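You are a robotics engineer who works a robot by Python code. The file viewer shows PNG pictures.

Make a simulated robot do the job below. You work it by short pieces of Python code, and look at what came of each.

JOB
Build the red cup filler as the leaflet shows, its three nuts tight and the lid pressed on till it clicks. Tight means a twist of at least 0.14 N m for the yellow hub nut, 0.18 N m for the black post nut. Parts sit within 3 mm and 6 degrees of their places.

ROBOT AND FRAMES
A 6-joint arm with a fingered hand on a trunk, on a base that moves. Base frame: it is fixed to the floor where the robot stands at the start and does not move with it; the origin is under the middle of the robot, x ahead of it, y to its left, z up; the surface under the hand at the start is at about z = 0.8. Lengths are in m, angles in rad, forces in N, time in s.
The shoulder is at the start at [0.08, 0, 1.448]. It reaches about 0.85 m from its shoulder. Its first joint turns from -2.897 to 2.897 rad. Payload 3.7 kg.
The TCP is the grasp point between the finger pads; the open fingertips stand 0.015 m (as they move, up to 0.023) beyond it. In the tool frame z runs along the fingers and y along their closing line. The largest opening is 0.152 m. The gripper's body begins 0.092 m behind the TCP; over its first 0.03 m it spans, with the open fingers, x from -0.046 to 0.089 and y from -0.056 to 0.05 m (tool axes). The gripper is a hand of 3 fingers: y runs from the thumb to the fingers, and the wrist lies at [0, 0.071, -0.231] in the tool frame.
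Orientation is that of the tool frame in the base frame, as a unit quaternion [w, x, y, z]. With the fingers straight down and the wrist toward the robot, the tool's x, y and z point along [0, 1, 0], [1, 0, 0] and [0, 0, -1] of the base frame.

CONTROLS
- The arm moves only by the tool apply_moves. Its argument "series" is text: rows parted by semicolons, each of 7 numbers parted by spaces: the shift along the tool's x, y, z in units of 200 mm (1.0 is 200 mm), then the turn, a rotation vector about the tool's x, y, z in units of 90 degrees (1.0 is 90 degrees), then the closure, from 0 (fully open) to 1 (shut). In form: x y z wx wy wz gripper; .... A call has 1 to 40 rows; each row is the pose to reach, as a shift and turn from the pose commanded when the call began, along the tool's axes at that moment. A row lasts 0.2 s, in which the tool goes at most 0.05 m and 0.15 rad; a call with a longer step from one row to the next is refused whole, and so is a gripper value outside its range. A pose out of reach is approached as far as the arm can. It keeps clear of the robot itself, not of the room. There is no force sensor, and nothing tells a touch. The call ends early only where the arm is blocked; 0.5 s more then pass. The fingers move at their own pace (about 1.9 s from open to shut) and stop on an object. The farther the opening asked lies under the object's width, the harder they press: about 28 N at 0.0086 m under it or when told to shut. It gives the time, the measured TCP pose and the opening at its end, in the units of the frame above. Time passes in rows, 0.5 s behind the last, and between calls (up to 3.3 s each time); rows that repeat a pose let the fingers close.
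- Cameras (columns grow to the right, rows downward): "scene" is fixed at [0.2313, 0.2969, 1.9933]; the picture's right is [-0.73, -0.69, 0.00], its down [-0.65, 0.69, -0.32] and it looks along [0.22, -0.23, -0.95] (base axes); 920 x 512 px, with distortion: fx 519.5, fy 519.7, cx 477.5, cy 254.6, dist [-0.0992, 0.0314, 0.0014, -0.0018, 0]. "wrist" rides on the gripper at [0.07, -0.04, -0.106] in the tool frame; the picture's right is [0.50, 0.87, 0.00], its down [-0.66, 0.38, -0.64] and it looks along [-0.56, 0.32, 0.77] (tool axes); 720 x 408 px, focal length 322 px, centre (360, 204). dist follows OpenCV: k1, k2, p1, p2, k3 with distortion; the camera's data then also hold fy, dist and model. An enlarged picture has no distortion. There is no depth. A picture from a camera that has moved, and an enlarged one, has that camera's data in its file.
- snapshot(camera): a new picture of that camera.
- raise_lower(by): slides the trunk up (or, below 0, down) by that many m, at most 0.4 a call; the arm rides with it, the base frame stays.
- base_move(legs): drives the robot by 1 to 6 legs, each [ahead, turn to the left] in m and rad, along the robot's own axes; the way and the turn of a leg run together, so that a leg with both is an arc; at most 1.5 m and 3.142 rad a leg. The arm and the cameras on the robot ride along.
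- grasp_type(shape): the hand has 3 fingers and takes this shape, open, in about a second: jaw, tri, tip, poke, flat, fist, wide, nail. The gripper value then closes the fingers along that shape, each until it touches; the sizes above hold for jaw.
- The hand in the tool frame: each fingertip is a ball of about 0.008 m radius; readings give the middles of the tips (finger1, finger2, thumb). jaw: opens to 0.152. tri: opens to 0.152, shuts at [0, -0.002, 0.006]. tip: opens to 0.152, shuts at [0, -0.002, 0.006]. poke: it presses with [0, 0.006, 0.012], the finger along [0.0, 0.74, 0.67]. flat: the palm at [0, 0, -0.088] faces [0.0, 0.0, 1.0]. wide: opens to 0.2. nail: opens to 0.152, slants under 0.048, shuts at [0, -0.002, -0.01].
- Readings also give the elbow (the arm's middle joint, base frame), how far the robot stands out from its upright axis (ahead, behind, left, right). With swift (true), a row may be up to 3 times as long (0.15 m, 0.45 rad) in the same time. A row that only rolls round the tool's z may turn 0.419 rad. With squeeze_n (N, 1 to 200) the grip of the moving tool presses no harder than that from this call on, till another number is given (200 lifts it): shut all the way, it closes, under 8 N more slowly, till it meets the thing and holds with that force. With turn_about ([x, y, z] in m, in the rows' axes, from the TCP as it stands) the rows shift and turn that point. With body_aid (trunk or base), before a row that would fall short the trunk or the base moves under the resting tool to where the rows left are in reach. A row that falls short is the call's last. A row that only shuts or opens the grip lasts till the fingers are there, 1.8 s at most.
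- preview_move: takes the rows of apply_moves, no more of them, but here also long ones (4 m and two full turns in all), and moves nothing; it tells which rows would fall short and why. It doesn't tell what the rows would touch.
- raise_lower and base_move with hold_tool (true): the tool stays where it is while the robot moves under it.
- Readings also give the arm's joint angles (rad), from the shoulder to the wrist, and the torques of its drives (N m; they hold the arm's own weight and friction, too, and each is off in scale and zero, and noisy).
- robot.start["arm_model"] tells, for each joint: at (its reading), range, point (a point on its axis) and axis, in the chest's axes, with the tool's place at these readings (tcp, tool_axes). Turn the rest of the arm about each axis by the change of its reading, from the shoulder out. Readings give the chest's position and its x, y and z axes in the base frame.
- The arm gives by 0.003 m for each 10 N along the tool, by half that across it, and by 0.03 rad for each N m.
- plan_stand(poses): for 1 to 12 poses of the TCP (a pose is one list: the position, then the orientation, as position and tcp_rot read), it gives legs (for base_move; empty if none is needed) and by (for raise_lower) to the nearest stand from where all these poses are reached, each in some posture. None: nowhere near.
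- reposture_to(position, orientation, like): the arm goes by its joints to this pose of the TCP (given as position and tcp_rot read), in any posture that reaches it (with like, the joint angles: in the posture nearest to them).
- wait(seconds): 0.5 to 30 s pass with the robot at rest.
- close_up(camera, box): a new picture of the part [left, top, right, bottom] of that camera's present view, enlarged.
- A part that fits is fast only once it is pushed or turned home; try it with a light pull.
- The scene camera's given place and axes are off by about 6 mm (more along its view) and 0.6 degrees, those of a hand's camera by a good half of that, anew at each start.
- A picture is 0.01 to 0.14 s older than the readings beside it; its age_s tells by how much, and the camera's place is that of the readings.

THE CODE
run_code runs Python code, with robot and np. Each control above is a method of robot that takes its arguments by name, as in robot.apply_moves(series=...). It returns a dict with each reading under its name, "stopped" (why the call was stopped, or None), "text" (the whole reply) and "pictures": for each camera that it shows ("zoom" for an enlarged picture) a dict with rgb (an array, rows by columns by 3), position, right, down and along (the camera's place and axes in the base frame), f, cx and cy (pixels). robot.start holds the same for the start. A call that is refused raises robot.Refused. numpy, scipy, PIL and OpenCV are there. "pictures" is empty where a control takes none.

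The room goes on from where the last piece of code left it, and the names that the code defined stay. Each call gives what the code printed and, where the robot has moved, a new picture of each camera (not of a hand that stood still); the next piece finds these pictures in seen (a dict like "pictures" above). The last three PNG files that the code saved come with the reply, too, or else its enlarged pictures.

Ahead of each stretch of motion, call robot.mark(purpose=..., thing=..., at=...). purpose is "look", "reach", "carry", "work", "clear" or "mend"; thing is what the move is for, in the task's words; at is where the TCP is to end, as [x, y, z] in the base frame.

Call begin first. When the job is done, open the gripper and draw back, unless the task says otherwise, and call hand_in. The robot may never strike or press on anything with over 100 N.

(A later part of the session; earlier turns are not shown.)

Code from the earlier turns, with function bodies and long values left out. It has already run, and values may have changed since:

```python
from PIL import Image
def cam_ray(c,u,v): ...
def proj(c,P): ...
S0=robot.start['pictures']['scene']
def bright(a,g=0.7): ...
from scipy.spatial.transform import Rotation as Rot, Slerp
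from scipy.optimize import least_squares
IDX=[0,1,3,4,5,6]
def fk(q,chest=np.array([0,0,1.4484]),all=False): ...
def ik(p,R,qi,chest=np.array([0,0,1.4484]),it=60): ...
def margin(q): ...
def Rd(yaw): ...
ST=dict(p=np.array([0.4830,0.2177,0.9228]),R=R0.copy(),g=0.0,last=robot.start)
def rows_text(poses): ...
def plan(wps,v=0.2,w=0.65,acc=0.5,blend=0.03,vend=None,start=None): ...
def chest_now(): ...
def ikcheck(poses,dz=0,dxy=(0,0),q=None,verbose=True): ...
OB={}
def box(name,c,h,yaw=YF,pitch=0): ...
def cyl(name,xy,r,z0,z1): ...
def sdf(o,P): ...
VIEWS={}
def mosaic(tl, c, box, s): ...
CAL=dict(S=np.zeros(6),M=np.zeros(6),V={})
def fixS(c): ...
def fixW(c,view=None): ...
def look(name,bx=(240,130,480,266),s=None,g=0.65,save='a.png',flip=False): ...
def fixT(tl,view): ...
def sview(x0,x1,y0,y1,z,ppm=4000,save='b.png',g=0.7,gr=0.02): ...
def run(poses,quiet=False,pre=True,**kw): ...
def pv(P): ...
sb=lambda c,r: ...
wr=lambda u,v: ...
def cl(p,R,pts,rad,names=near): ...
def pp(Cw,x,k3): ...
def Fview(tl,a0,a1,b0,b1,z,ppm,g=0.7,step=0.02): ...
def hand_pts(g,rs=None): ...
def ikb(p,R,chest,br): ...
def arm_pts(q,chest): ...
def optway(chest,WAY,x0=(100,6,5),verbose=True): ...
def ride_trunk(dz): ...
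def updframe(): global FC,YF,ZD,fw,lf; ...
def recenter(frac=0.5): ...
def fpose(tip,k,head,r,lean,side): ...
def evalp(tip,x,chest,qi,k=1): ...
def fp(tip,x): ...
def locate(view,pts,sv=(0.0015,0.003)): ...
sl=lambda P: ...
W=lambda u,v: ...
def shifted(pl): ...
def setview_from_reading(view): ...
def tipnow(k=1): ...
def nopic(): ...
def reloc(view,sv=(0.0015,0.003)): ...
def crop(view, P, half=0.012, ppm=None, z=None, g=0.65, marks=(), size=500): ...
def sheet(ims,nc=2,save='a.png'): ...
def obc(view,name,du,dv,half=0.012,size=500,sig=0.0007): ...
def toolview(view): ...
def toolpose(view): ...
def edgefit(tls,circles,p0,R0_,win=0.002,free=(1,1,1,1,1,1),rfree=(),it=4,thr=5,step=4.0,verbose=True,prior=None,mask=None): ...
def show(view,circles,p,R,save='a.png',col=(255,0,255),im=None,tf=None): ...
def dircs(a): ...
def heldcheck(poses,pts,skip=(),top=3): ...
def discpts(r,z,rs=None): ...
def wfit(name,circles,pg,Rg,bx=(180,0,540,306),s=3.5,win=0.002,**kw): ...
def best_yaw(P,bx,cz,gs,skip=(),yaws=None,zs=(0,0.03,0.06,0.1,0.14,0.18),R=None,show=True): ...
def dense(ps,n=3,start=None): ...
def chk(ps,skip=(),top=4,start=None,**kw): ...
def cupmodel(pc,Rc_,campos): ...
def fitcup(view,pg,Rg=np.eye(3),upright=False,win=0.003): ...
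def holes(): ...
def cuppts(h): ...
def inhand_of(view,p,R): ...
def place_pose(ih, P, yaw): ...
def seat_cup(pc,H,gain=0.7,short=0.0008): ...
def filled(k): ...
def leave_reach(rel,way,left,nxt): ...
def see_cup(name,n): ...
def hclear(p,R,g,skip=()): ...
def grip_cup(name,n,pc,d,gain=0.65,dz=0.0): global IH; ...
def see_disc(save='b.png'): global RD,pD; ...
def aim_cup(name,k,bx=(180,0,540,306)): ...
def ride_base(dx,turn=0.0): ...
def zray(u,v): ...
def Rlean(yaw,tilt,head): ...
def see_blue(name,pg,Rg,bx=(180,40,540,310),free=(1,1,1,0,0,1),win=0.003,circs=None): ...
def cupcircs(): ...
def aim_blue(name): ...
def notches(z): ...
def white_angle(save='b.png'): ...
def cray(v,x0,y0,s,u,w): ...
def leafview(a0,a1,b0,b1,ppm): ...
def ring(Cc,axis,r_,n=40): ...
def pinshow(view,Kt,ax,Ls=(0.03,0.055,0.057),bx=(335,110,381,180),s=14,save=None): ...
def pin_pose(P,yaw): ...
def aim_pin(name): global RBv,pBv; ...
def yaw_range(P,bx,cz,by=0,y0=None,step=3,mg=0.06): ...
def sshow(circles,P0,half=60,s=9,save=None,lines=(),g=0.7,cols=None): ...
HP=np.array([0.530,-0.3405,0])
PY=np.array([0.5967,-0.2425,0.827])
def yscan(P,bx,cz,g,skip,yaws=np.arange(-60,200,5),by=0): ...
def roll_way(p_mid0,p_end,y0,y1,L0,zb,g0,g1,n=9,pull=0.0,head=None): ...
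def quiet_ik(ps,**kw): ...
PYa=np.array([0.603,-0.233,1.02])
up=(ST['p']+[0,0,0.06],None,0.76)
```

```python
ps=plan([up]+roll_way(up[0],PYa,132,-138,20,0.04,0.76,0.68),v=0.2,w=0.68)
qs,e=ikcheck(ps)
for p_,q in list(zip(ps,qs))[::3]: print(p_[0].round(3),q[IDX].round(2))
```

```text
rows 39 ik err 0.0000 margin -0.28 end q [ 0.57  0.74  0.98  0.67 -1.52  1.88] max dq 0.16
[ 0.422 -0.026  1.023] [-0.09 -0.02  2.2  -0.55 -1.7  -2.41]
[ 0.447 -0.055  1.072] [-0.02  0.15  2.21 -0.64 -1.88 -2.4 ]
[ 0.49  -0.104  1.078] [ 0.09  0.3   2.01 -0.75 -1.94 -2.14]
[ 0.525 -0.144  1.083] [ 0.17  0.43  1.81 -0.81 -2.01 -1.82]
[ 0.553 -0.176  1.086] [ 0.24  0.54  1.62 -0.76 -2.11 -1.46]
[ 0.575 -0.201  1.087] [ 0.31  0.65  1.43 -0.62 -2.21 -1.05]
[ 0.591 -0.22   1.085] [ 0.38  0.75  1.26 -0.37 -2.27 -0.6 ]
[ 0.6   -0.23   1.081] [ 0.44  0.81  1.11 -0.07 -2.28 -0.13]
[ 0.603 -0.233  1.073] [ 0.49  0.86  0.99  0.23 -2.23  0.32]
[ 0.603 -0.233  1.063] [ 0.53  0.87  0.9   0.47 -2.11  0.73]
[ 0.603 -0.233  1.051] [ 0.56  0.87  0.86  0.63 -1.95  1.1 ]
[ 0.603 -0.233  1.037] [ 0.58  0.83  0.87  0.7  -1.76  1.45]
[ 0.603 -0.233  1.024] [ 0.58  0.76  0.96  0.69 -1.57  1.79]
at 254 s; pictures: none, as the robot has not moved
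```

```python
def swing(pa,Ra,pb,Rb,qb_guess,g0,g1,pathf,n=28,j6=-1.90,qa=None):
    c,Rc=chest_now(); qa=ikcheck([(pa,Ra,0)],verbose=False,q=qa)[0][0]
    qb,e=ik(Rc.T@(pb-c),Rc.T@Rb,qb_guess,chest=np.zeros(3)); assert e<1e-4
    out=[]; q=qa.copy()
    for t in np.linspace(0,1,n+1)[1:]:
        P=pathf(t); q7=qa[6]+(qb[6]-qa[6])*t; qp=q.copy()
        def res(x):
            qq=qp.copy(); qq[[0,1,3,4,5]]=x; qq[6]=q7; p_,R_=fk(qq,np.zeros(3))[:2]; p_=Rc@p_+c; R_=Rc@R_
            return np.r_[(p_-P)*300,R_[:2,2]*1.0,np.log1p(np.exp((j6-x[4])*25))/25*2.2 if 0.04<t<0.96 else 0]
        q[[0,1,3,4,5]]=least_squares(res,qp[[0,1,3,4,5]],bounds=([-2.8,-0.25,0.3,-2.8,-1.95],[2.8,2.1,2.5,2.8,0.9])).x; q[6]=q7
        p_,R_=fk(q,np.zeros(3))[:2]; out.append((Rc@p_+c,Rc@R_,g0+(g1-g0)*t))
    out[-1]=(np.array(pb),Rb,g1)
    return out
pa=ST['p']+[0,0,0.055]
def pf(t):
    s=min(1,t*1.9); s=s*(2-s); p=pa+(PYa-pa)*np.array([s,s,t]); return p+[0,0,0.028*np.sin(np.pi*min(1,t/0.45))]
W=swing(pa,ST['R'],PYa,Rd(-138),[0.57,0.74,0,0.98,0.67,-1.52,1.88],0.76,0.68,pf)
for w_ in W[::2]: print(w_[0].round(3),'lean %.0f'%np.degrees(np.arccos(-w_[1][2,2])))
way=plan([(pa,None,0.76)]+W,v=0.2,w=0.7,blend=0.02)
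qs=chk(way,skip=('pin',),top=6)
print(robot.preview_move(series=rows_text(way[:40]))['text'])
```

```text
code213:18: RuntimeWarning: invalid value encountered in arccos
  for w_ in W[::2]: print(w_[0].round(3),'lean %.0f'%np.degrees(np.arccos(-w_[1][2,2])))
[ 0.446 -0.053  1.069] lean nan
[ 0.488 -0.102  1.078] lean 10
[ 0.524 -0.143  1.082] lean 17
[ 0.553 -0.176  1.08 ] lean 25
[ 0.576 -0.202  1.072] lean 31
[ 0.591 -0.22   1.057] lean 35
[ 0.6   -0.23   1.043] lean 38
[ 0.603 -0.233  1.04 ] lean 41
[ 0.603 -0.233  1.037] lean 41
[ 0.603 -0.233  1.034] lean 35
[ 0.603 -0.233  1.031] lean 5
[ 0.603 -0.233  1.028] lean 1
[ 0.603 -0.233  1.025] lean nan
[ 0.603 -0.233  1.022] lean nan
rows 126 ik err 0.0000 margin -0.02 end q [ 0.57  0.74  0.98  0.67 -1.52  1.88] max dq 0.20
clear: wdisc 8mm(f2.0,row 0), bhub 33mm(f1.1,row 0), postC 38mm(f1.1,row 0), postR 43mm(f0.0,row 30), deck 50mm(f0.0,row 0), railR 64mm(f0.0,row 0)
would fall short: row 27, 28, 29, 30, 31, 32, 33, 34, 35, 36, 37, 38, 39, 40 (row 27: joint 6 at its end (1 is at the shoulder); short by 0.001 m and 2.758 rad; another posture of the arm reaches the last pose; with body_aid the robot looks for a place from which the rows are in reach)
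fingertips at the last pose, as now bent (base frame): [[0.61, -0.258, 1.015], [0.577, -0.229, 1.015], [0.618, -0.216, 1.015]]
at 254 s; pictures: scene, wrist
```

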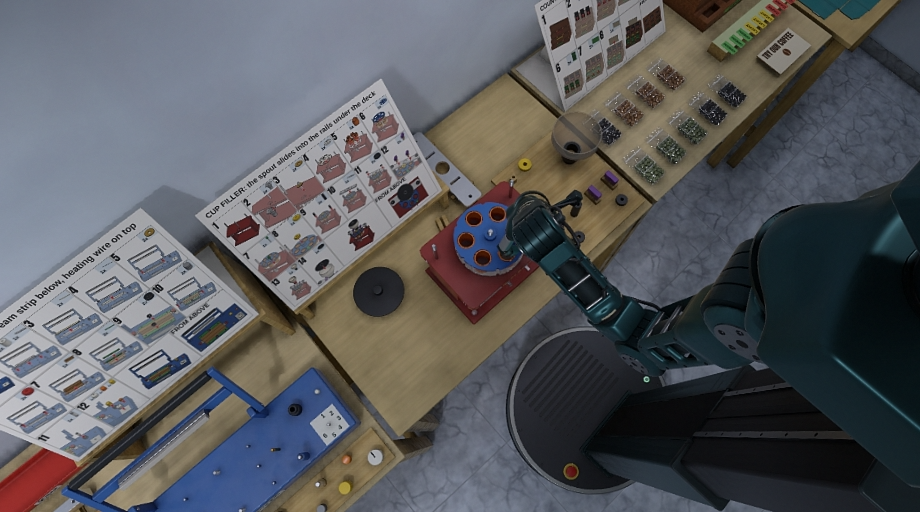

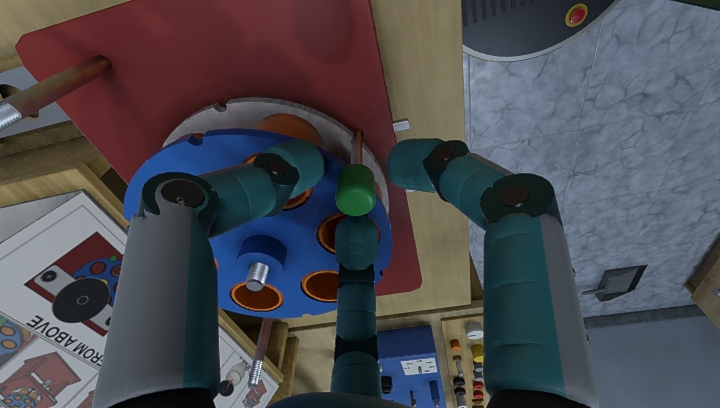

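```python
def swing(pa,Ra,pb,Rb,qb_guess,g0,g1,pathf,n=28,j6=-1.90,qa=None,dz=0,dxy=(0,0)):
    c,Rc=chest_now(); c=c+np.array([*dxy,dz]); qa=ikcheck([(pa,Ra,0)],verbose=False,q=qa,dz=dz,dxy=dxy)[0][0]
    qb,e=ik(Rc.T@(pb-c),Rc.T@Rb,qb_guess,chest=np.zeros(3)); assert e<1e-4
    out=[]; q=qa.copy()
    for t in np.linspace(0,1,n+1)[1:]:
        P=pathf(t); q[4:]=qa[4:]+(qb[4:]-qa[4:])*t; b=np.sin(np.pi*t)**0.6 if t<1 else 0
        q[5]=q[5]*(1-b)+j6*b; s=0.5-0.5*np.cos(np.pi*t); q[4]=qa[4]+(qb[4]-qa[4])*(s*s*(3-2*s))
        def res(x):
            qq=q.copy(); qq[[0,1,3]]=x; return Rc@fk(qq,np.zeros(3))[0]+c-P
        q[[0,1,3]]=least_squares(res,q[[0,1,3]],xtol=1e-12,gtol=1e-12).x
        p_,R_=fk(q,np.zeros(3))[:2]; out.append((Rc@p_+c,Rot.from_matrix(Rc@R_).as_matrix(),g0+(g1-g0)*t))
    out[-1]=(np.array(pb),Rb,g1)
    return out
W=swing(pa,ST['R'],PYa,Rd(-138),[0.57,0.74,0,0.98,0.67,-1.52,1.88],0.76,0.68,pf)
print([round(float(np.degrees(np.arccos(min(1,-w_[1][2,2]))))) for w_ in W])
way=plan([(pa,None,0.76)]+W,v=0.2,w=0.7,blend=0.02); print(len(way))
qs=chk(way,skip=('pin',),top=6)
```

```text
[6, 12, 17, 21, 26, 29, 33, 36, 38, 40, 42, 43, 44, 45, 46, 46, 45, 43, 40, 37, 33, 28, 23, 18, 10, 4, 2, 0]
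40
rows 120 ik err 0.0000 margin 0.11 end q [ 0.57  0.74  0.98  0.67 -1.52  1.88] max dq 0.05
clear: wdisc 8mm(f2.0,row 0), bhub 33mm(f1.1,row 0), postC 37mm(f1.1,row 0), postR 44mm(f0.0,row 29), deck 50mm(f0.0,row 0), railR 63mm(f0.0,row 0)
at 254 s; pictures: none, as the robot has not moved
```

```python
def rows_text(poses):
    out=[]; wp=np.zeros(3)
    for p,R,g in poses:
        d=ST['R'].T@(p-ST['p'])/0.2
        w=Rot.from_matrix(ST['R'].T@R).as_rotvec(); n=np.linalg.norm(w)
        if n>1e-6:
            w2=w*(1-2*np.pi/n)
            if np.linalg.norm(w2-wp)<np.linalg.norm(w-wp): w=w2
        wp=w
        out.append(' '.join('%.6f'%v for v in (*d,*(w/(np.pi/2)),g)))
    return '; '.join(out)
txt=rows_text(way); A=np.array([[float(x) for x in r_.split()] for r_ in txt.split(';')])
print(np.linalg.norm(np.diff(A[:,3:6],axis=0),axis=1).max()*np.pi/2, max(Rot.from_matrix(a[1].T@b[1]).magnitude() for a,b in zip(way,way[1:])), np.linalg.norm(np.diff(A[:,:3],axis=0),axis=1).max()*0.2)
print(robot.preview_move(series=txt)['text'])
```

```text
0.2260411292866195 0.13660374573231426 0.030855229789453847
every row is in reach
fingertips at the last pose, as now bent (base frame): [[0.607, -0.259, 1.014], [0.577, -0.227, 1.014], [0.62, -0.218, 1.014]]
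at 254 s; pictures: scene, wrist
```

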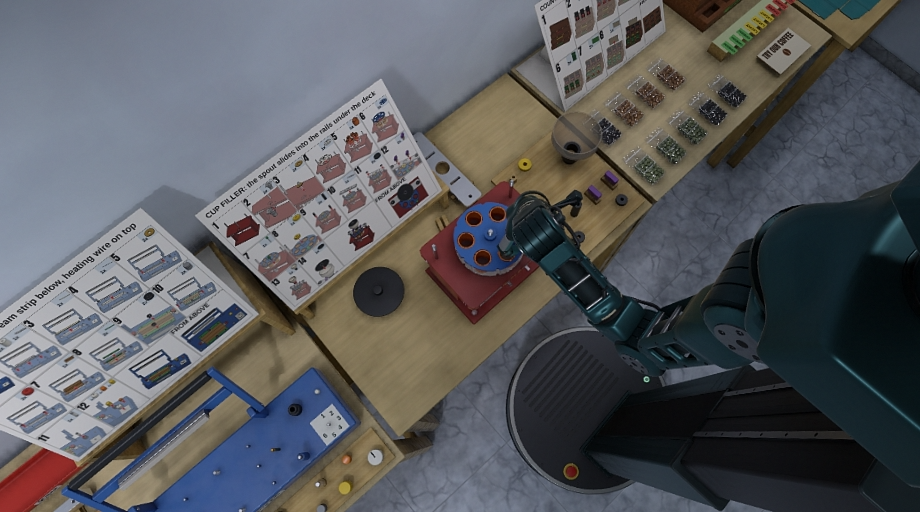

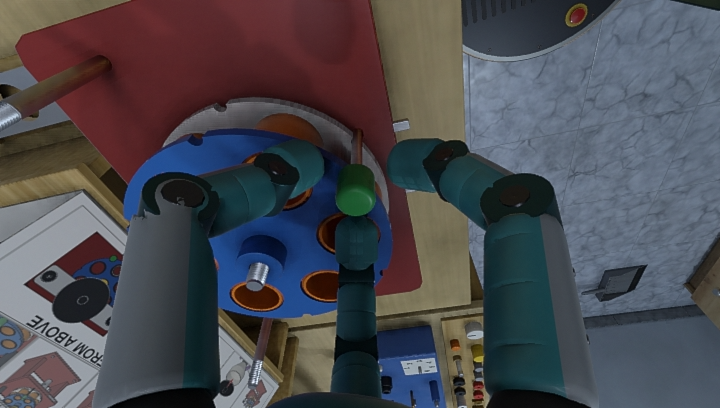

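```python
robot.mark(purpose='reach',thing='yellow hub nut',at=[0.597,-0.2425,0.827])
try:
    r=run(way)
except robot.Refused as e:
    print('refused',e)
print(ST['last']['joint angles'],ST['last']['chest position'])
```

```text
t 262.7 pos [ 0.6026 -0.2349  1.0202] err mm [-0.4 -1.9  0.2] rot err deg [-0.07  0.41 -0.16] w 0.047 stopped None
[0.576, 0.75, 0.0, 0.974, 0.663, -1.524, 1.88] [0.0315, -0.0008, 1.473]
at 263 s; pictures: scene, wrist
```

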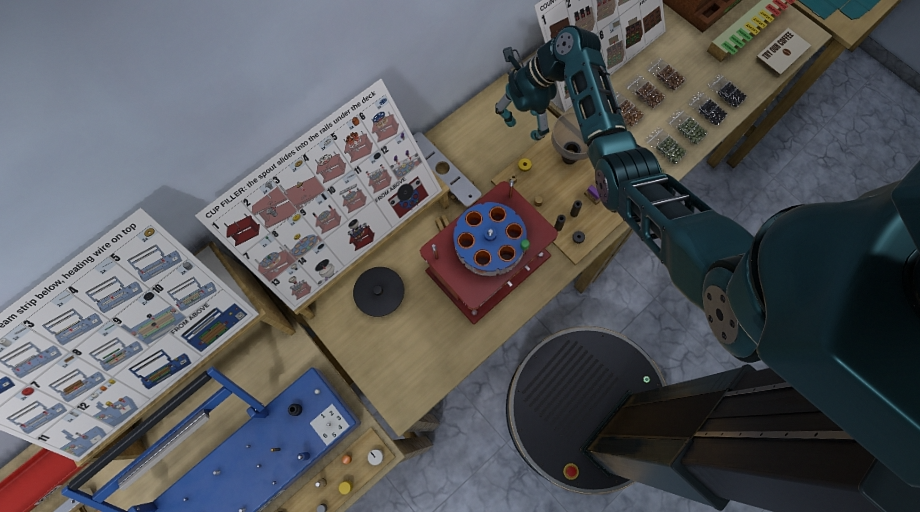

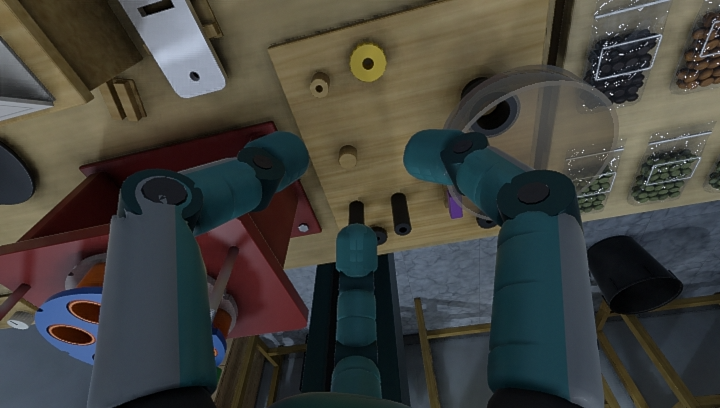

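```python
img=look('y0',(0,0,720,408),s=2,save='a.png'); CAL['V']['y0']=np.zeros(6)
tl=fixT(VIEWS['y0']['tl'],'y0')
py,_=edgefit([tl],[((0,0,0),0.00533,0,'h')],(0.5967,-0.2425,0.823),np.eye(3),win=0.003,free=(1,1,0,0,0,0),it=6)
ph2,_=edgefit([tl],[((0,0,0),0.0588,0,'o')],(0.530,-0.3405,0.938),np.eye(3),win=0.003,free=(1,1,1,0,0,0),it=6,thr=2)
show('y0',[(py,0.00533),(py,0.016),(ph2,0.0588)],np.zeros(3),np.eye(3),save='a.png')
for dz in (-0.06,-0.1,-0.15): chk([(ST['p']+[0,0,dz],ST['R'],0.68)],skip=('ynut',),top=4,dz=dz,start=(ST['p']+[0,0,dz],ST['R'],0.68))
TS7,img=sview(0.37,0.61,-0.14,0.14,0.9926,ppm=4000,save='b.png',gr=0)
```

```text
y0 mount [ 0.0682 -0.0405 -0.1043]
edges 90 inl 1.00 p [ 0.5953 -0.2417  0.823 ] tilt [0. 0.] ang 0.00 {}
edges 221 inl 0.46 p [ 0.5291 -0.3418  0.937 ] tilt [0. 0.] ang 0.00 {}
rows 3 ik err 0.0000 margin 0.49 end q [ 0.57  0.74  0.98  0.67 -1.52  1.88] max dq 0.00
clear: hopper 42mm(f0.0,row 0), hcone1 73mm(f0.0,row 0), deck 85mm(f1.1,row 1), hcone2 90mm(f0.0,row 0)
rows 3 ik err 0.0000 margin 0.49 end q [ 0.57  0.74  0.98  0.67 -1.52  1.88] max dq 0.00
clear: hopper 31mm(f0.1,row 0), hcone1 51mm(f0.0,row 1), hcone2 66mm(f0.0,row 1), deck 79mm(f1.2,row 1)
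rows 3 ik err 0.0000 margin 0.49 end q [ 0.57  0.74  0.98  0.67 -1.52  1.88] max dq 0.00
clear: hopper 27mm(f0.2,row 0), pinh 35mm(f1.0,row 1), hcone1 38mm(f0.1,row 1), tray 47mm(f0.0,row 1)
at 263 s; pictures: a.png, b.png
```

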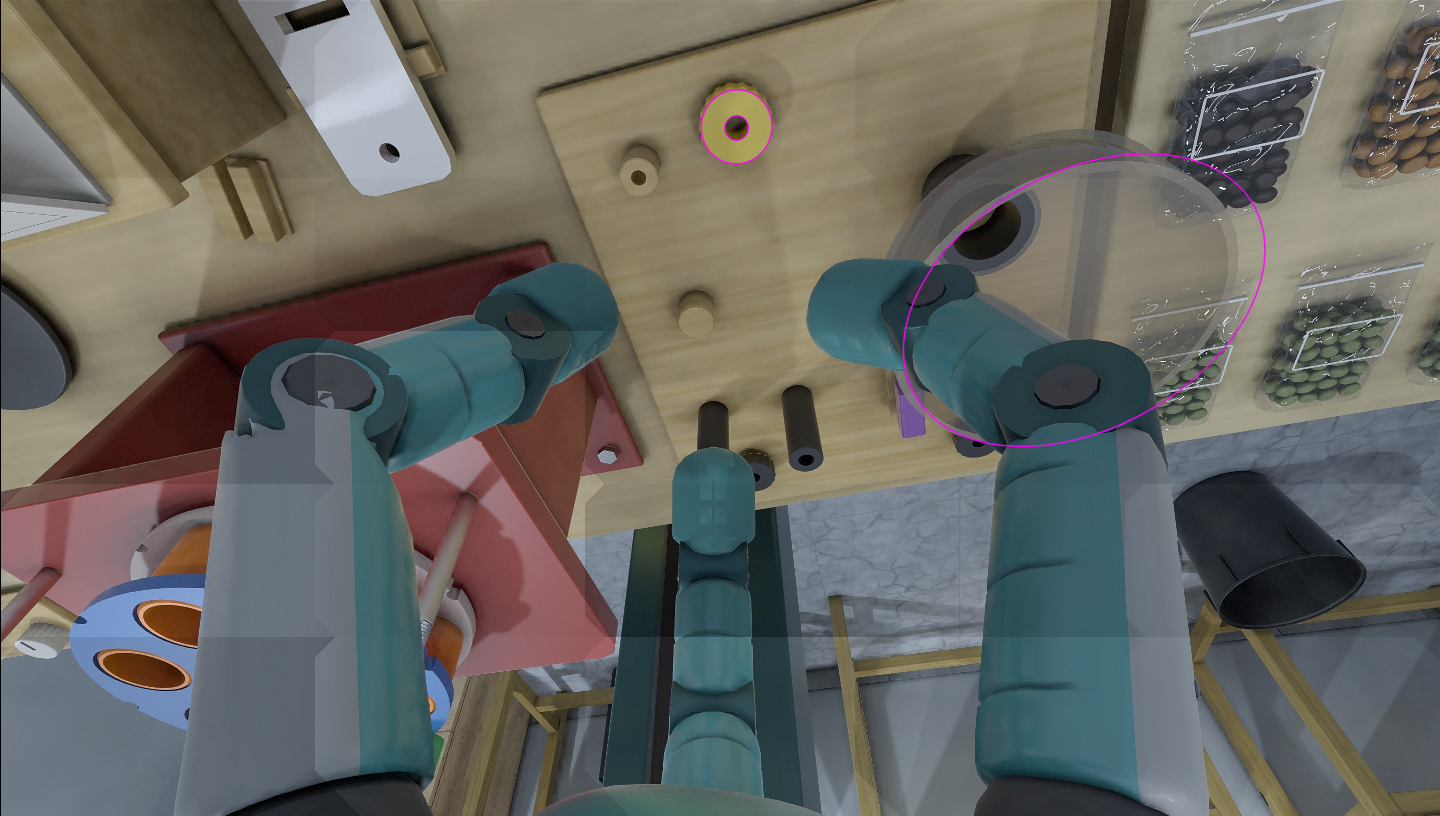

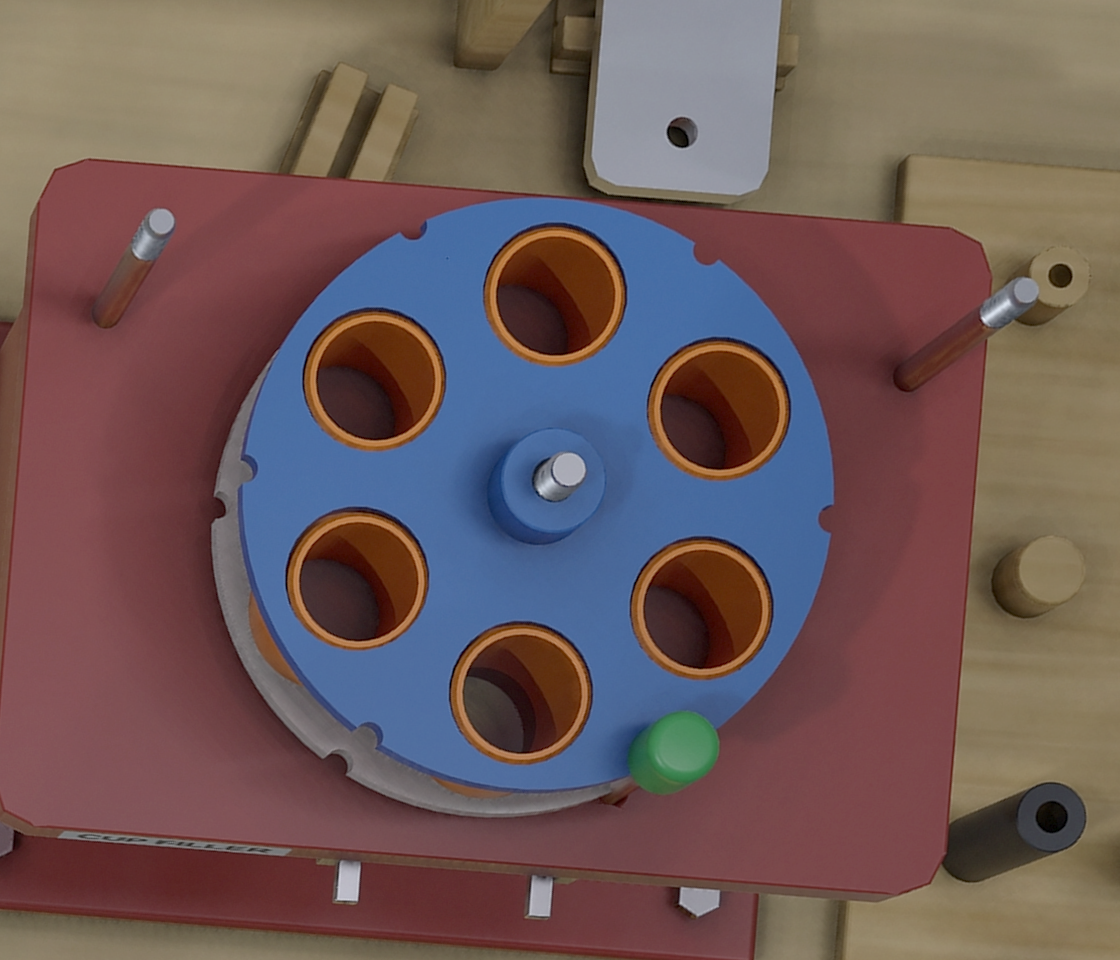

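```python
V=VIEWS['y0']; bx=(430,50,640,230); im=bright(mosaic(V['tl'],V['c'],bx,6),0.65)
Image.fromarray(im).save('a.png')
```

```text
at 263 s; pictures: a.png
```

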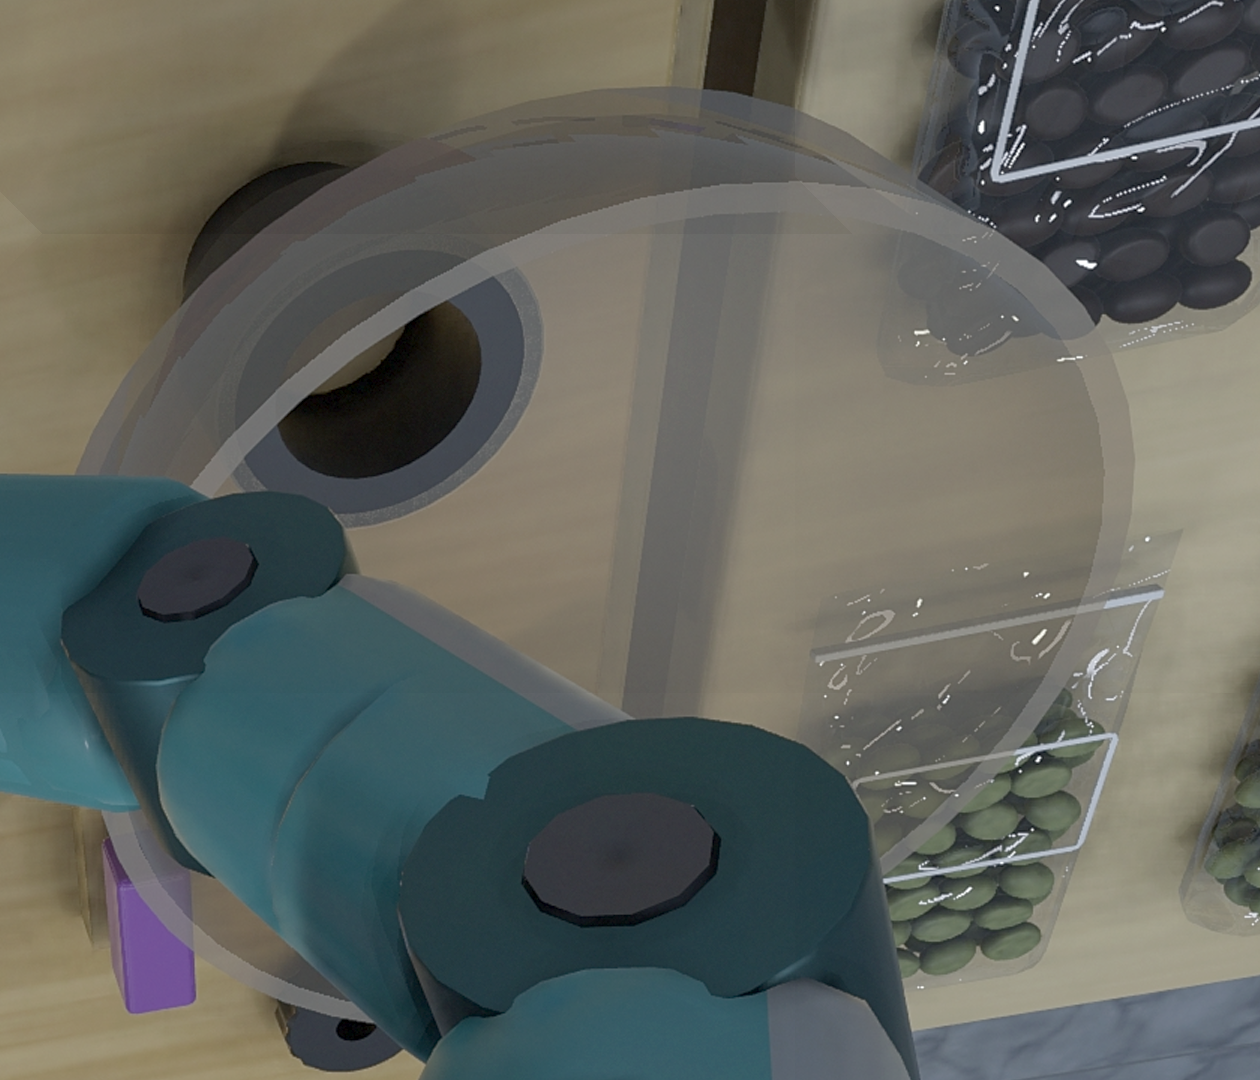

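```python
def circfit_rays(sets,x0,free_r=True):
    rays=[]
    for c,bx,s,uv in sets:
        for u_,v_ in uv: rays.append((c['position'],cam_ray(c,bx[0]+u_/s,bx[1]+v_/s)))
    def res(x): return [np.linalg.norm((o_+d*(x[2]-o_[2])/d[2])[:2]-x[:2])-x[3] for o_,d in rays]
    s_=least_squares(res,x0); return s_.x,np.round(np.array(s_.fun)*1000,1)
cS=fixS(S0); uv=proj(cS,np.array([0.5297,-0.3398,0.88])); bxs=(int(uv[0]-40),int(uv[1]-40))
sY=(fixW(VIEWS['y0']['c'],'y0'),(430,50),6,[(222,445),(365,323),(560,222),(775,181),(965,208),(1100,330),(1135,460),(1100,640),(885,872),(104,815),(190,950),(350,1018)])
sH=(fixW(VIEWS['h1']['c'],'h1'),(290,0),6,[(93,530),(1062,470),(560,990),(600,24),(250,160),(900,130),(250,870),(985,740)])
sS=(cS,bxs,12,[(550,76),(851,350),(243,330),(560,601),(330,152),(760,150),(330,510),(770,535)])
for S_ in ([sY,sH],[sY,sS],[sH,sS],[sY,sH,sS]): print(*circfit_rays(S_,[0.53,-0.34,0.93,0.058]))
print(S0.keys())
```

```text
[ 0.529  -0.3382  0.9338  0.0577] [ 0.4 -0.4 -0.6 -0.8 -0.4 -1.1 -1.   0.4 -0.5  1.   1.3  0.8  1.5 -1.3  0.4  0.4  1.8 -0.5  0.3 -1.7]
[ 0.5289 -0.3394  0.9355  0.0582] [ 1.7  0.7  0.1 -0.9 -1.4 -3.  -3.6 -2.8 -3.8  1.8  1.3 -0.3  4.1  3.  -1.  -1.8 -0.2  7.1 -2.   1. ]
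[ 0.5286 -0.3414  0.9379  0.058 ] [-1.4 -1.4  0.1 -1.9 -1.3 -1.8 -1.5 -1.3  1.2  1.1  1.1  1.  -0.8  3.7  1.4  1.6]
[ 0.5291 -0.3396  0.9353  0.0579] [ 1.8  0.7  0.  -1.  -1.4 -3.  -3.5 -2.6 -3.3  2.2  1.8  0.3 -0.1 -1.1  0.1 -0.6  0.3 -0.9 -0.8 -1.4  4.2  3.4 -0.8 -1.3 -0.2  7.3 -1.7  1.4]
dict_keys(['position', 'right', 'down', 'along', 'f', 'cx', 'cy', 'fy', 'dist', 'model', 'age_s', 'rgb'])
at 263 s; pictures: none, as the robot has not moved
```

```python
HP=np.array([0.529,-0.339,0]); cyl('hopper',HP[:2],0.0585,0.897,0.935); cyl('hcone1',HP[:2],0.052,0.885,0.897); cyl('hcone2',HP[:2],0.040,0.872,0.885); cyl('hneck',HP[:2],0.028,0.809,0.872)
r=ride_trunk(-0.15)
img=look('y1',(240,50,480,270),s=5,save=None); CAL['V']['y1']=np.zeros(6); tl=fixT(VIEWS['y1']['tl'],'y1')
py,_=edgefit([tl],[((0,0,0),0.00533,0,'h'),((0,0,0),0.016,0,'o')],(0.596,-0.242,0.823),np.eye(3),win=0.003,free=(1,1,1,0,0,0),it=6)
show('y1',[(py,0.00533),(py,0.016),(py-[0,0,0.014],0.016)],np.zeros(3),np.eye(3),save='a.png')
pt,Rt_=toolpose('y1'); print(pt,ST['p'],'nut - tcp',(py-pt)*1000,'lean',np.degrees(Rt_[:2,2]))
```

```text
t 265.0 pos [ 0.6036 -0.2349  0.8709] err mm [ 0.6 -1.9  0.6] rot err deg [-0.22  0.35 -0.01] w 0.047 stopped None
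chest [ 0.0327 -0.0001  1.3233]
y1 mount [ 0.0681 -0.0393 -0.1041]
edges 180 inl 0.89 p [ 0.5945 -0.2419  0.8226] tilt [0. 0.] ang 0.00 {}
[ 0.6009 -0.2333  0.8701] [ 0.603  -0.233   0.8703] nut - tcp [ -6.4368  -8.6026 -47.5022] lean [-0.4926  0.0233]
at 265 s; pictures: scene, wrist, a.png
```

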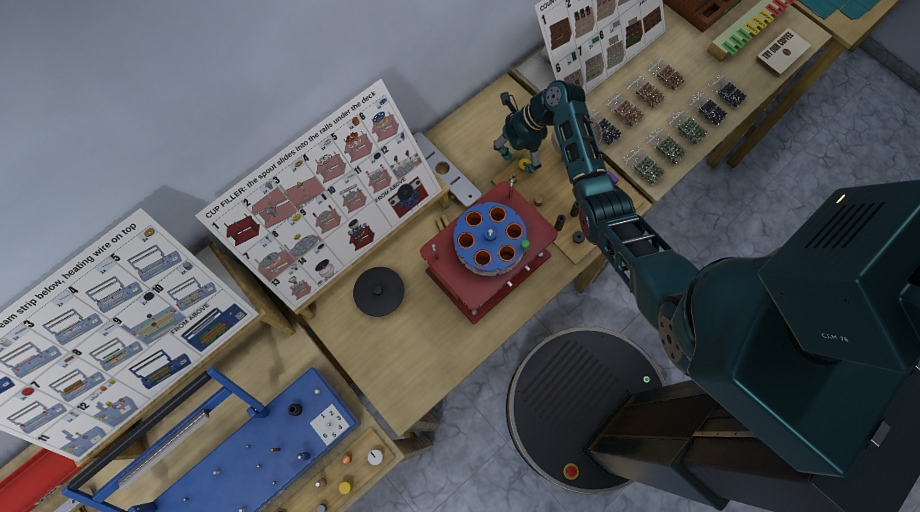

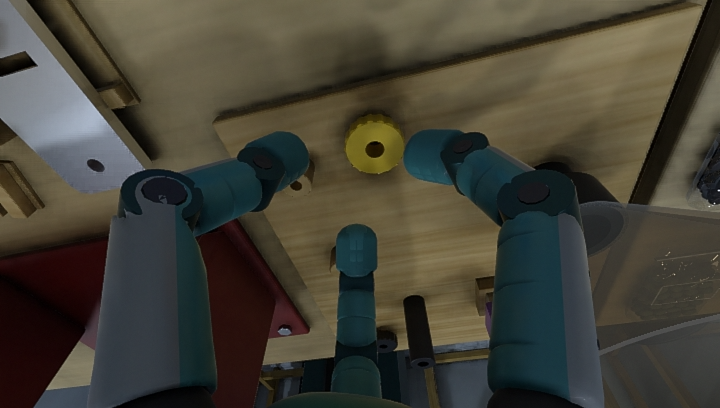

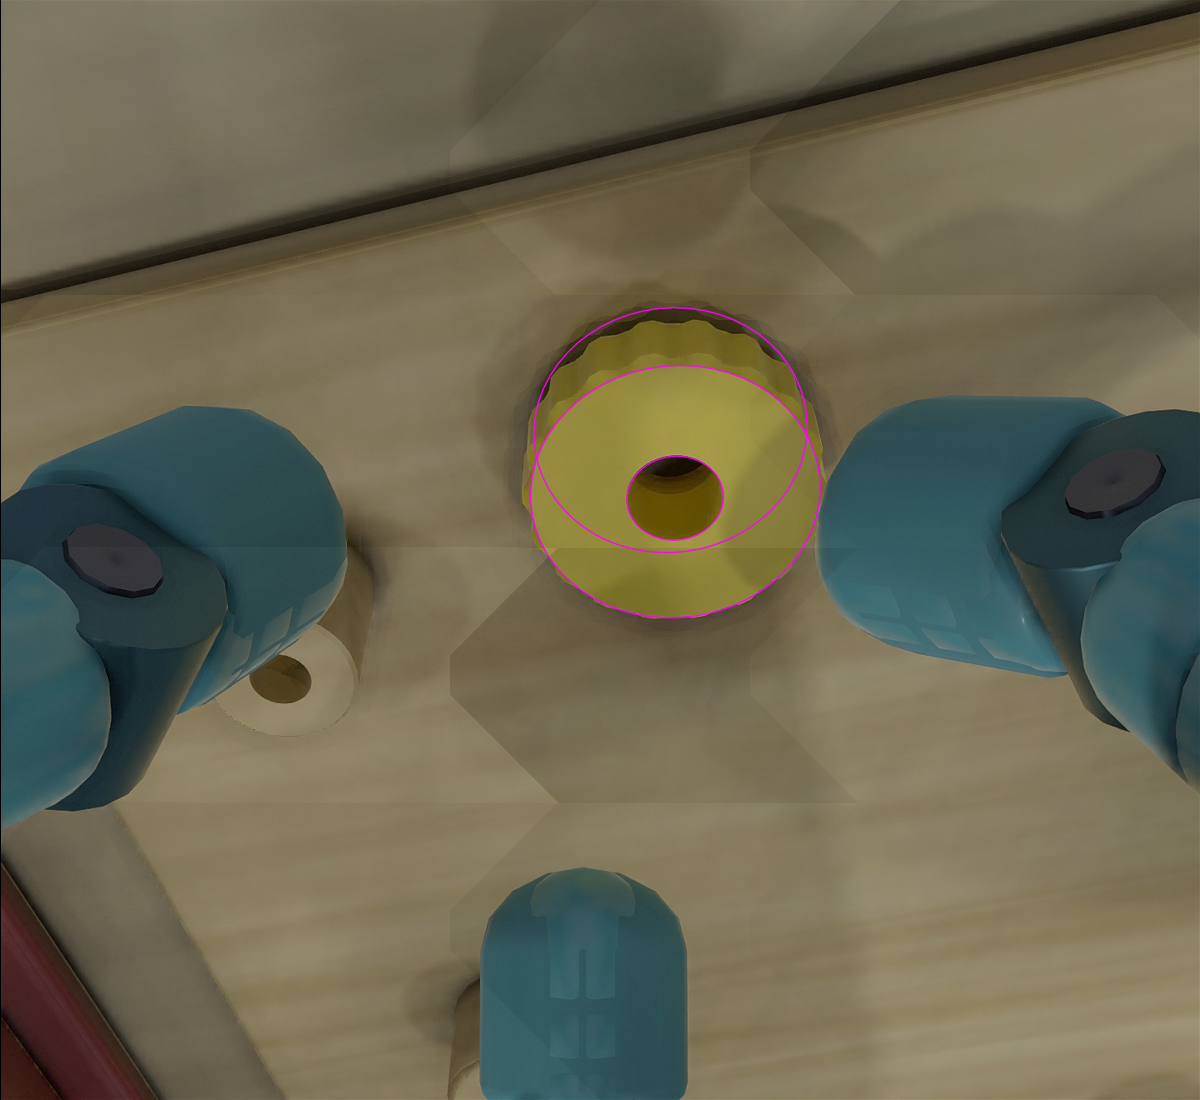

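```python
d=py-pt; tgt=ST['p']+[d[0]*0.9,d[1]*0.9,d[2]+0.005]
ps=plan([(np.r_[tgt[:2],ST['p'][2]-0.022],None,None),(tgt,None,None)],v=0.07,blend=0.01)
chk(ps,skip=('ynut',),top=5)
r=run(ps)
def nutfit(name,p0,rh=0.00533,ro=0.016,free=(1,1,1,0,0,0),bx=(270,100,450,260),save='a.png',R0=None,win=0.003,extra=()):
    look(name,bx,s=6.5,save=None); CAL['V'][name]=np.zeros(6); tl=fixT(VIEWS[name]['tl'],name); pt,Rt_=toolpose(name)
    if p0 is None: p0=pt+Rt_@np.array([0,0,0.004])
    p,R=edgefit([tl],[((0,0,0),rh,0,'h'),((0,0,0),ro,0,'o')],p0,np.eye(3) if R0 is None else R0,win=win,free=free,it=6)
    show(name,[((0,0,0),rh),((0,0,0),ro)]+list(extra),p,R,save=save)
    print('nut - tcp',((p-pt)*1000).round(2),'in tool',(Rt_.T@(p-pt)*1000).round(2),'tool lean',np.degrees(-Rt_[:2,2]).round(2))
    return p,R,pt,Rt_
py,_,pt,Rt_=nutfit('y2',py)
```

```text
rows 12 ik err 0.0000 margin 0.49 end q [ 0.59  0.75  0.8   0.68 -1.4   1.75] max dq 0.02
clear: tray 5mm(f0.0,row 11), hopper 10mm(palm,row 11), table 15mm(f0.0,row 11), pinh 21mm(f2.0,row 11), hcone1 26mm(f0.2,row 8)
t 266.2 pos [ 0.5965 -0.2408  0.8274] err mm [-0.7 -0.1 -0.4] rot err deg [-0.07  0.41 -0.16] w 0.047 stopped None
y2 mount [ 0.07   -0.0399 -0.1053]
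edges 176 inl 0.94 p [ 0.5959 -0.2422  0.8229] tilt [0. 0.] ang 0.00 {}
nut - tcp [ 0.28 -1.51 -4.69] in tool [1.34 0.77 4.69] tool lean [ 0.45 -0.03]
at 266 s; pictures: scene, wrist, a.png
```

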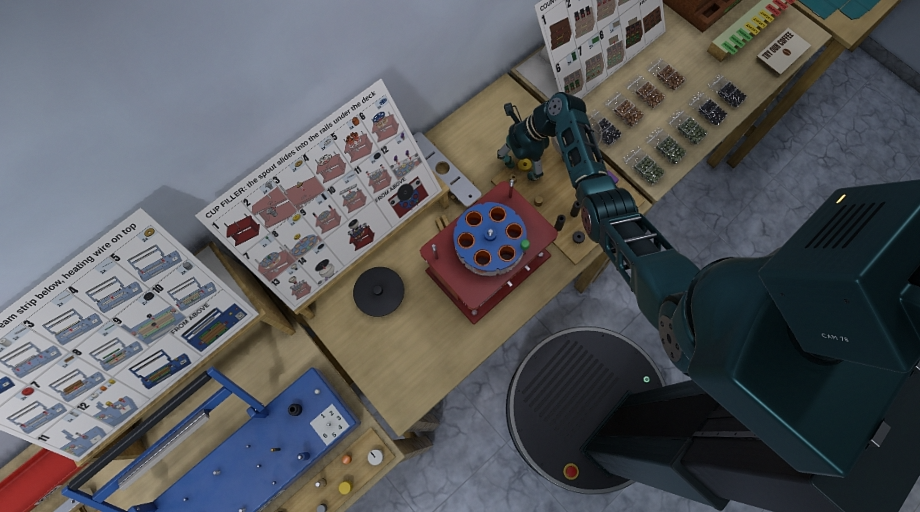

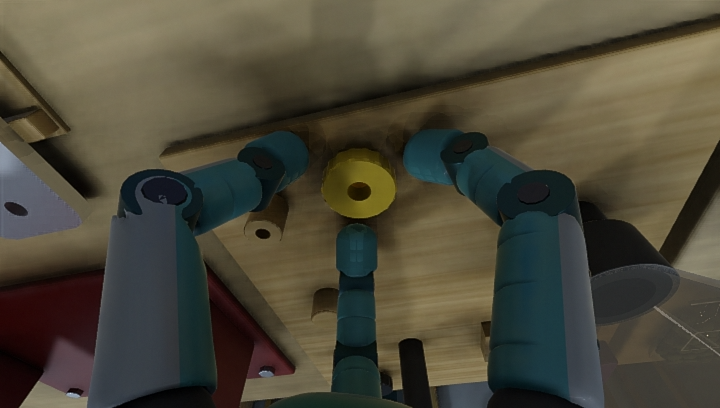

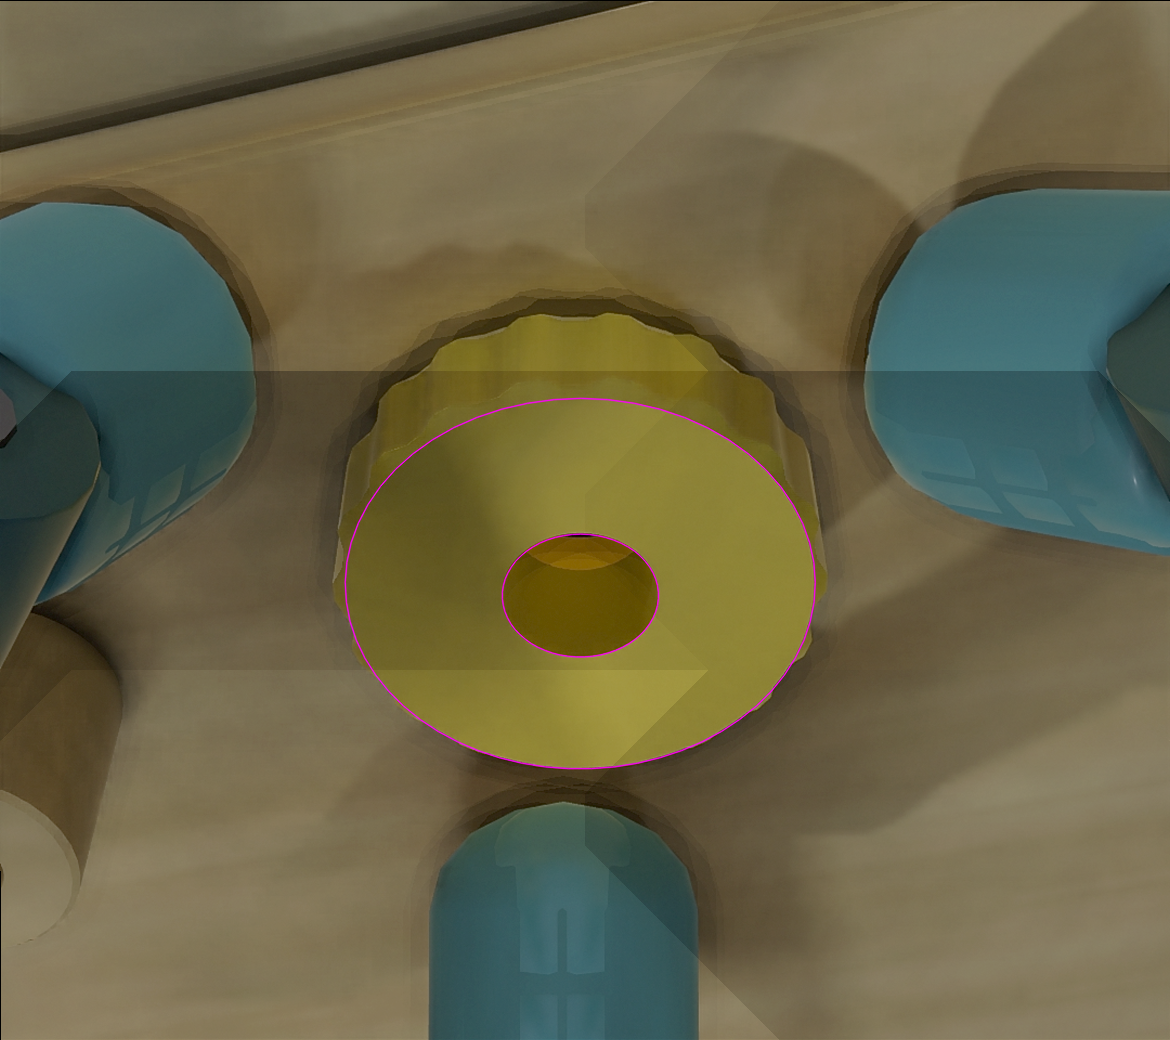

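```python
p1=ST['p']+np.array([0.2,-1.0,-1.3])/1000
r=run([(p1,ST['R'],0.68),(p1,ST['R'],0.70),(p1,ST['R'],1.0)],squeeze_n=12)
print(r['fingertips'],r['joint torques'])
py2,_,pt,Rt_=nutfit('y3',py,free=(1,1,1,1,1,0))
```

```text
t 267.7 pos [ 0.5982 -0.2419  0.8269] err mm [ 0.8 -0.2  0.4] rot err deg [-0.07  0.41 -0.01] w 0.0295 stopped None
[[0.0211, 0.0113, 0.0062], [-0.0187, 0.0108, 0.0057], [0.0001, -0.0224, 0.0052]] [-0.96, 20.18, 1.28, 2.66, 0.24, 0.13, 0.09]
y3 mount [ 0.0692 -0.0391 -0.1043]
edges 175 inl 0.92 p [ 0.5968 -0.2416  0.8239] tilt [0.99 0.87] ang 0.00 {}
nut - tcp [ 0.43 -0.19 -2.22] in tool [ 0.44 -0.2   2.22] tool lean [ 0.42 -0.07]
at 268 s; pictures: scene, wrist, a.png
```

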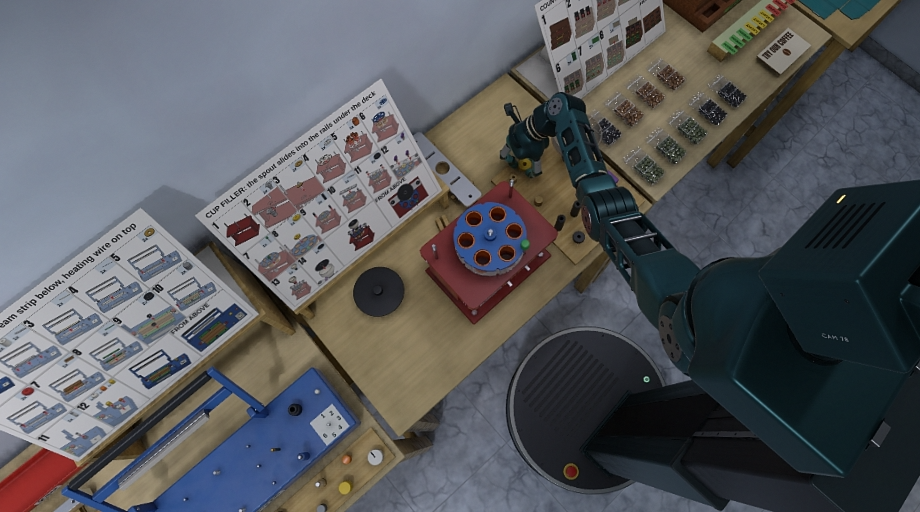

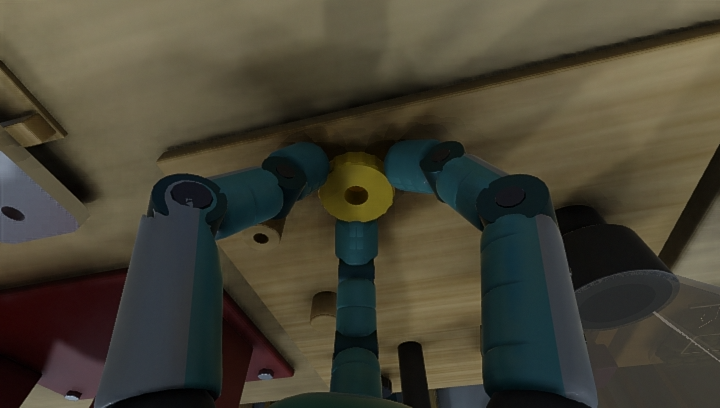

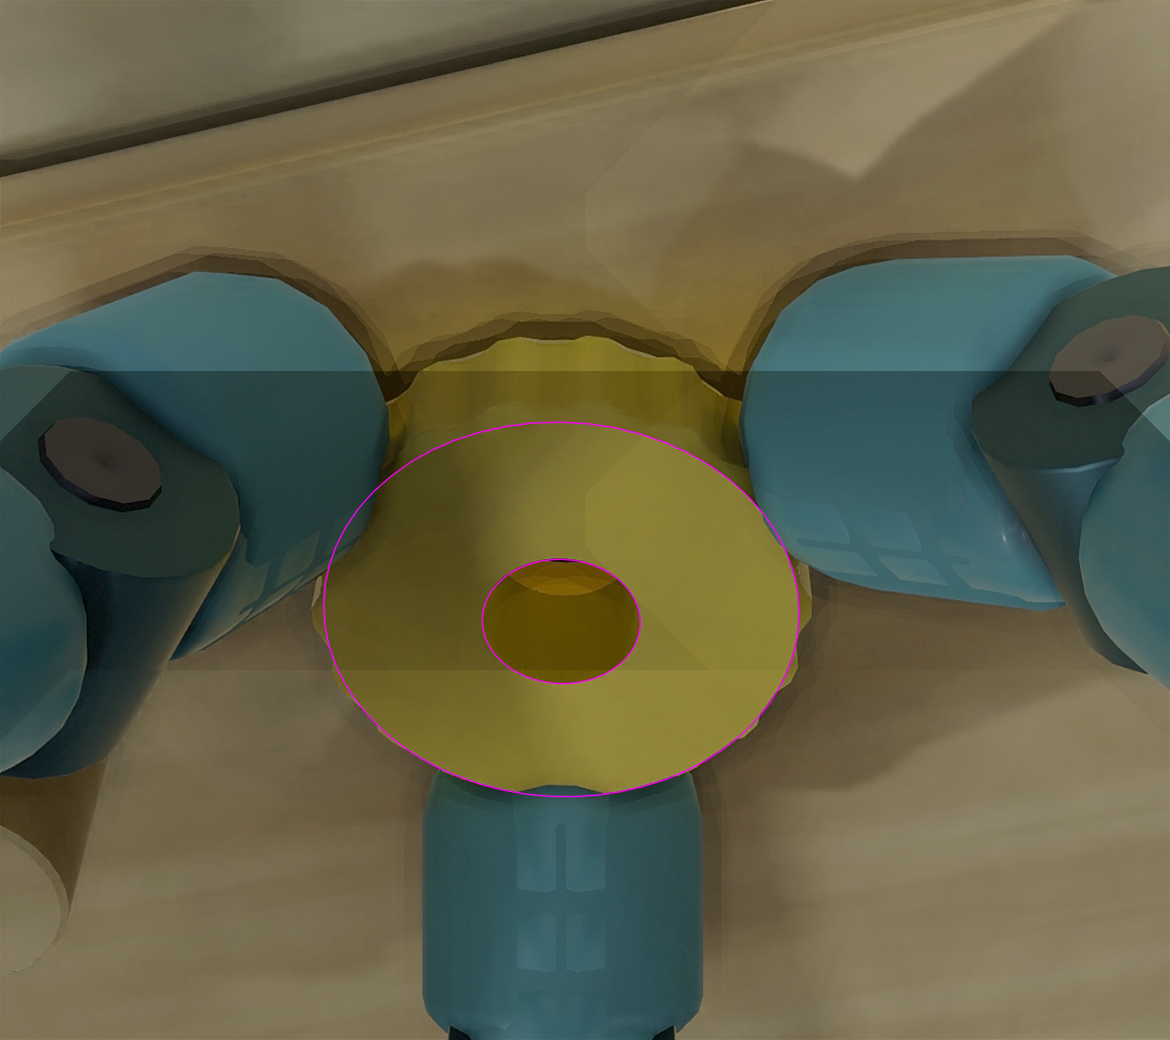

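```python
for dz in (0.02,0.04,0.06,0.08,0.1): print(hclear(ST['p']+[0,0,dz],ST['R'],0.76,skip=('ynut','tray','table')))
for dx in (0,-0.05,-0.1,-0.13): print(hclear(ST['p']+[dx,0,0.153],ST['R'],0.76,skip=('ynut','tray','table')))
robot.mark(purpose='carry',thing='yellow hub nut',at=[0.486,0.005,1.03])
r=ride_trunk(0.153)
OB.pop('ynut')
py2,Ry2,pt,Rt_=nutfit('y4',None,free=(1,1,1,1,1,0))
```

```text
hopper/palm 14.6 pinh/f2.0 25.0 hcone1/f0.2 26.9
hopper/f0.2 20.4 hcone1/f0.2 29.9 pinh/f2.0 36.6
hopper/f0.2 20.4 hcone1/f0.1 33.2 hcone2/f0.1 47.1
hopper/f0.1 24.2 hcone1/f0.1 38.6 hcone2/f0.1 54.9
hopper/f0.1 27.2 hcone1/f0.0 48.5 hcone2/f0.0 65.0
hopper/f0.0 52.5 hcone1/f0.0 85.7 deck/f1.1 100.8
hopper/f0.0 36.2 hcone1/f0.0 73.9 hcone2/f0.0 89.4
hopper/f0.0 36.8 hcone1/f0.0 74.3 postR/f2.2 86.4
hopper/f0.0 44.5 hcone1/f0.0 80.2 postR/f2.2 87.8
t 270.2 pos [ 0.5978 -0.2414  0.9774] err mm [ 0.4  0.3 -0.9] rot err deg [-0.22  0.35 -0.01] w 0.0295 stopped None
chest [ 0.0323 -0.0006  1.4751]
y4 mount [ 0.0706 -0.0396 -0.1068]
edges 180 inl 0.88 p [ 0.598  -0.2418  0.9771] tilt [0.59 0.79] ang 0.01 {}
nut - tcp [ 0.7  -0.28 -1.94] in tool [ 0.68 -0.34  1.93] tool lean [0.34 0.01]
at 270 s; pictures: scene, wrist, a.png
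```

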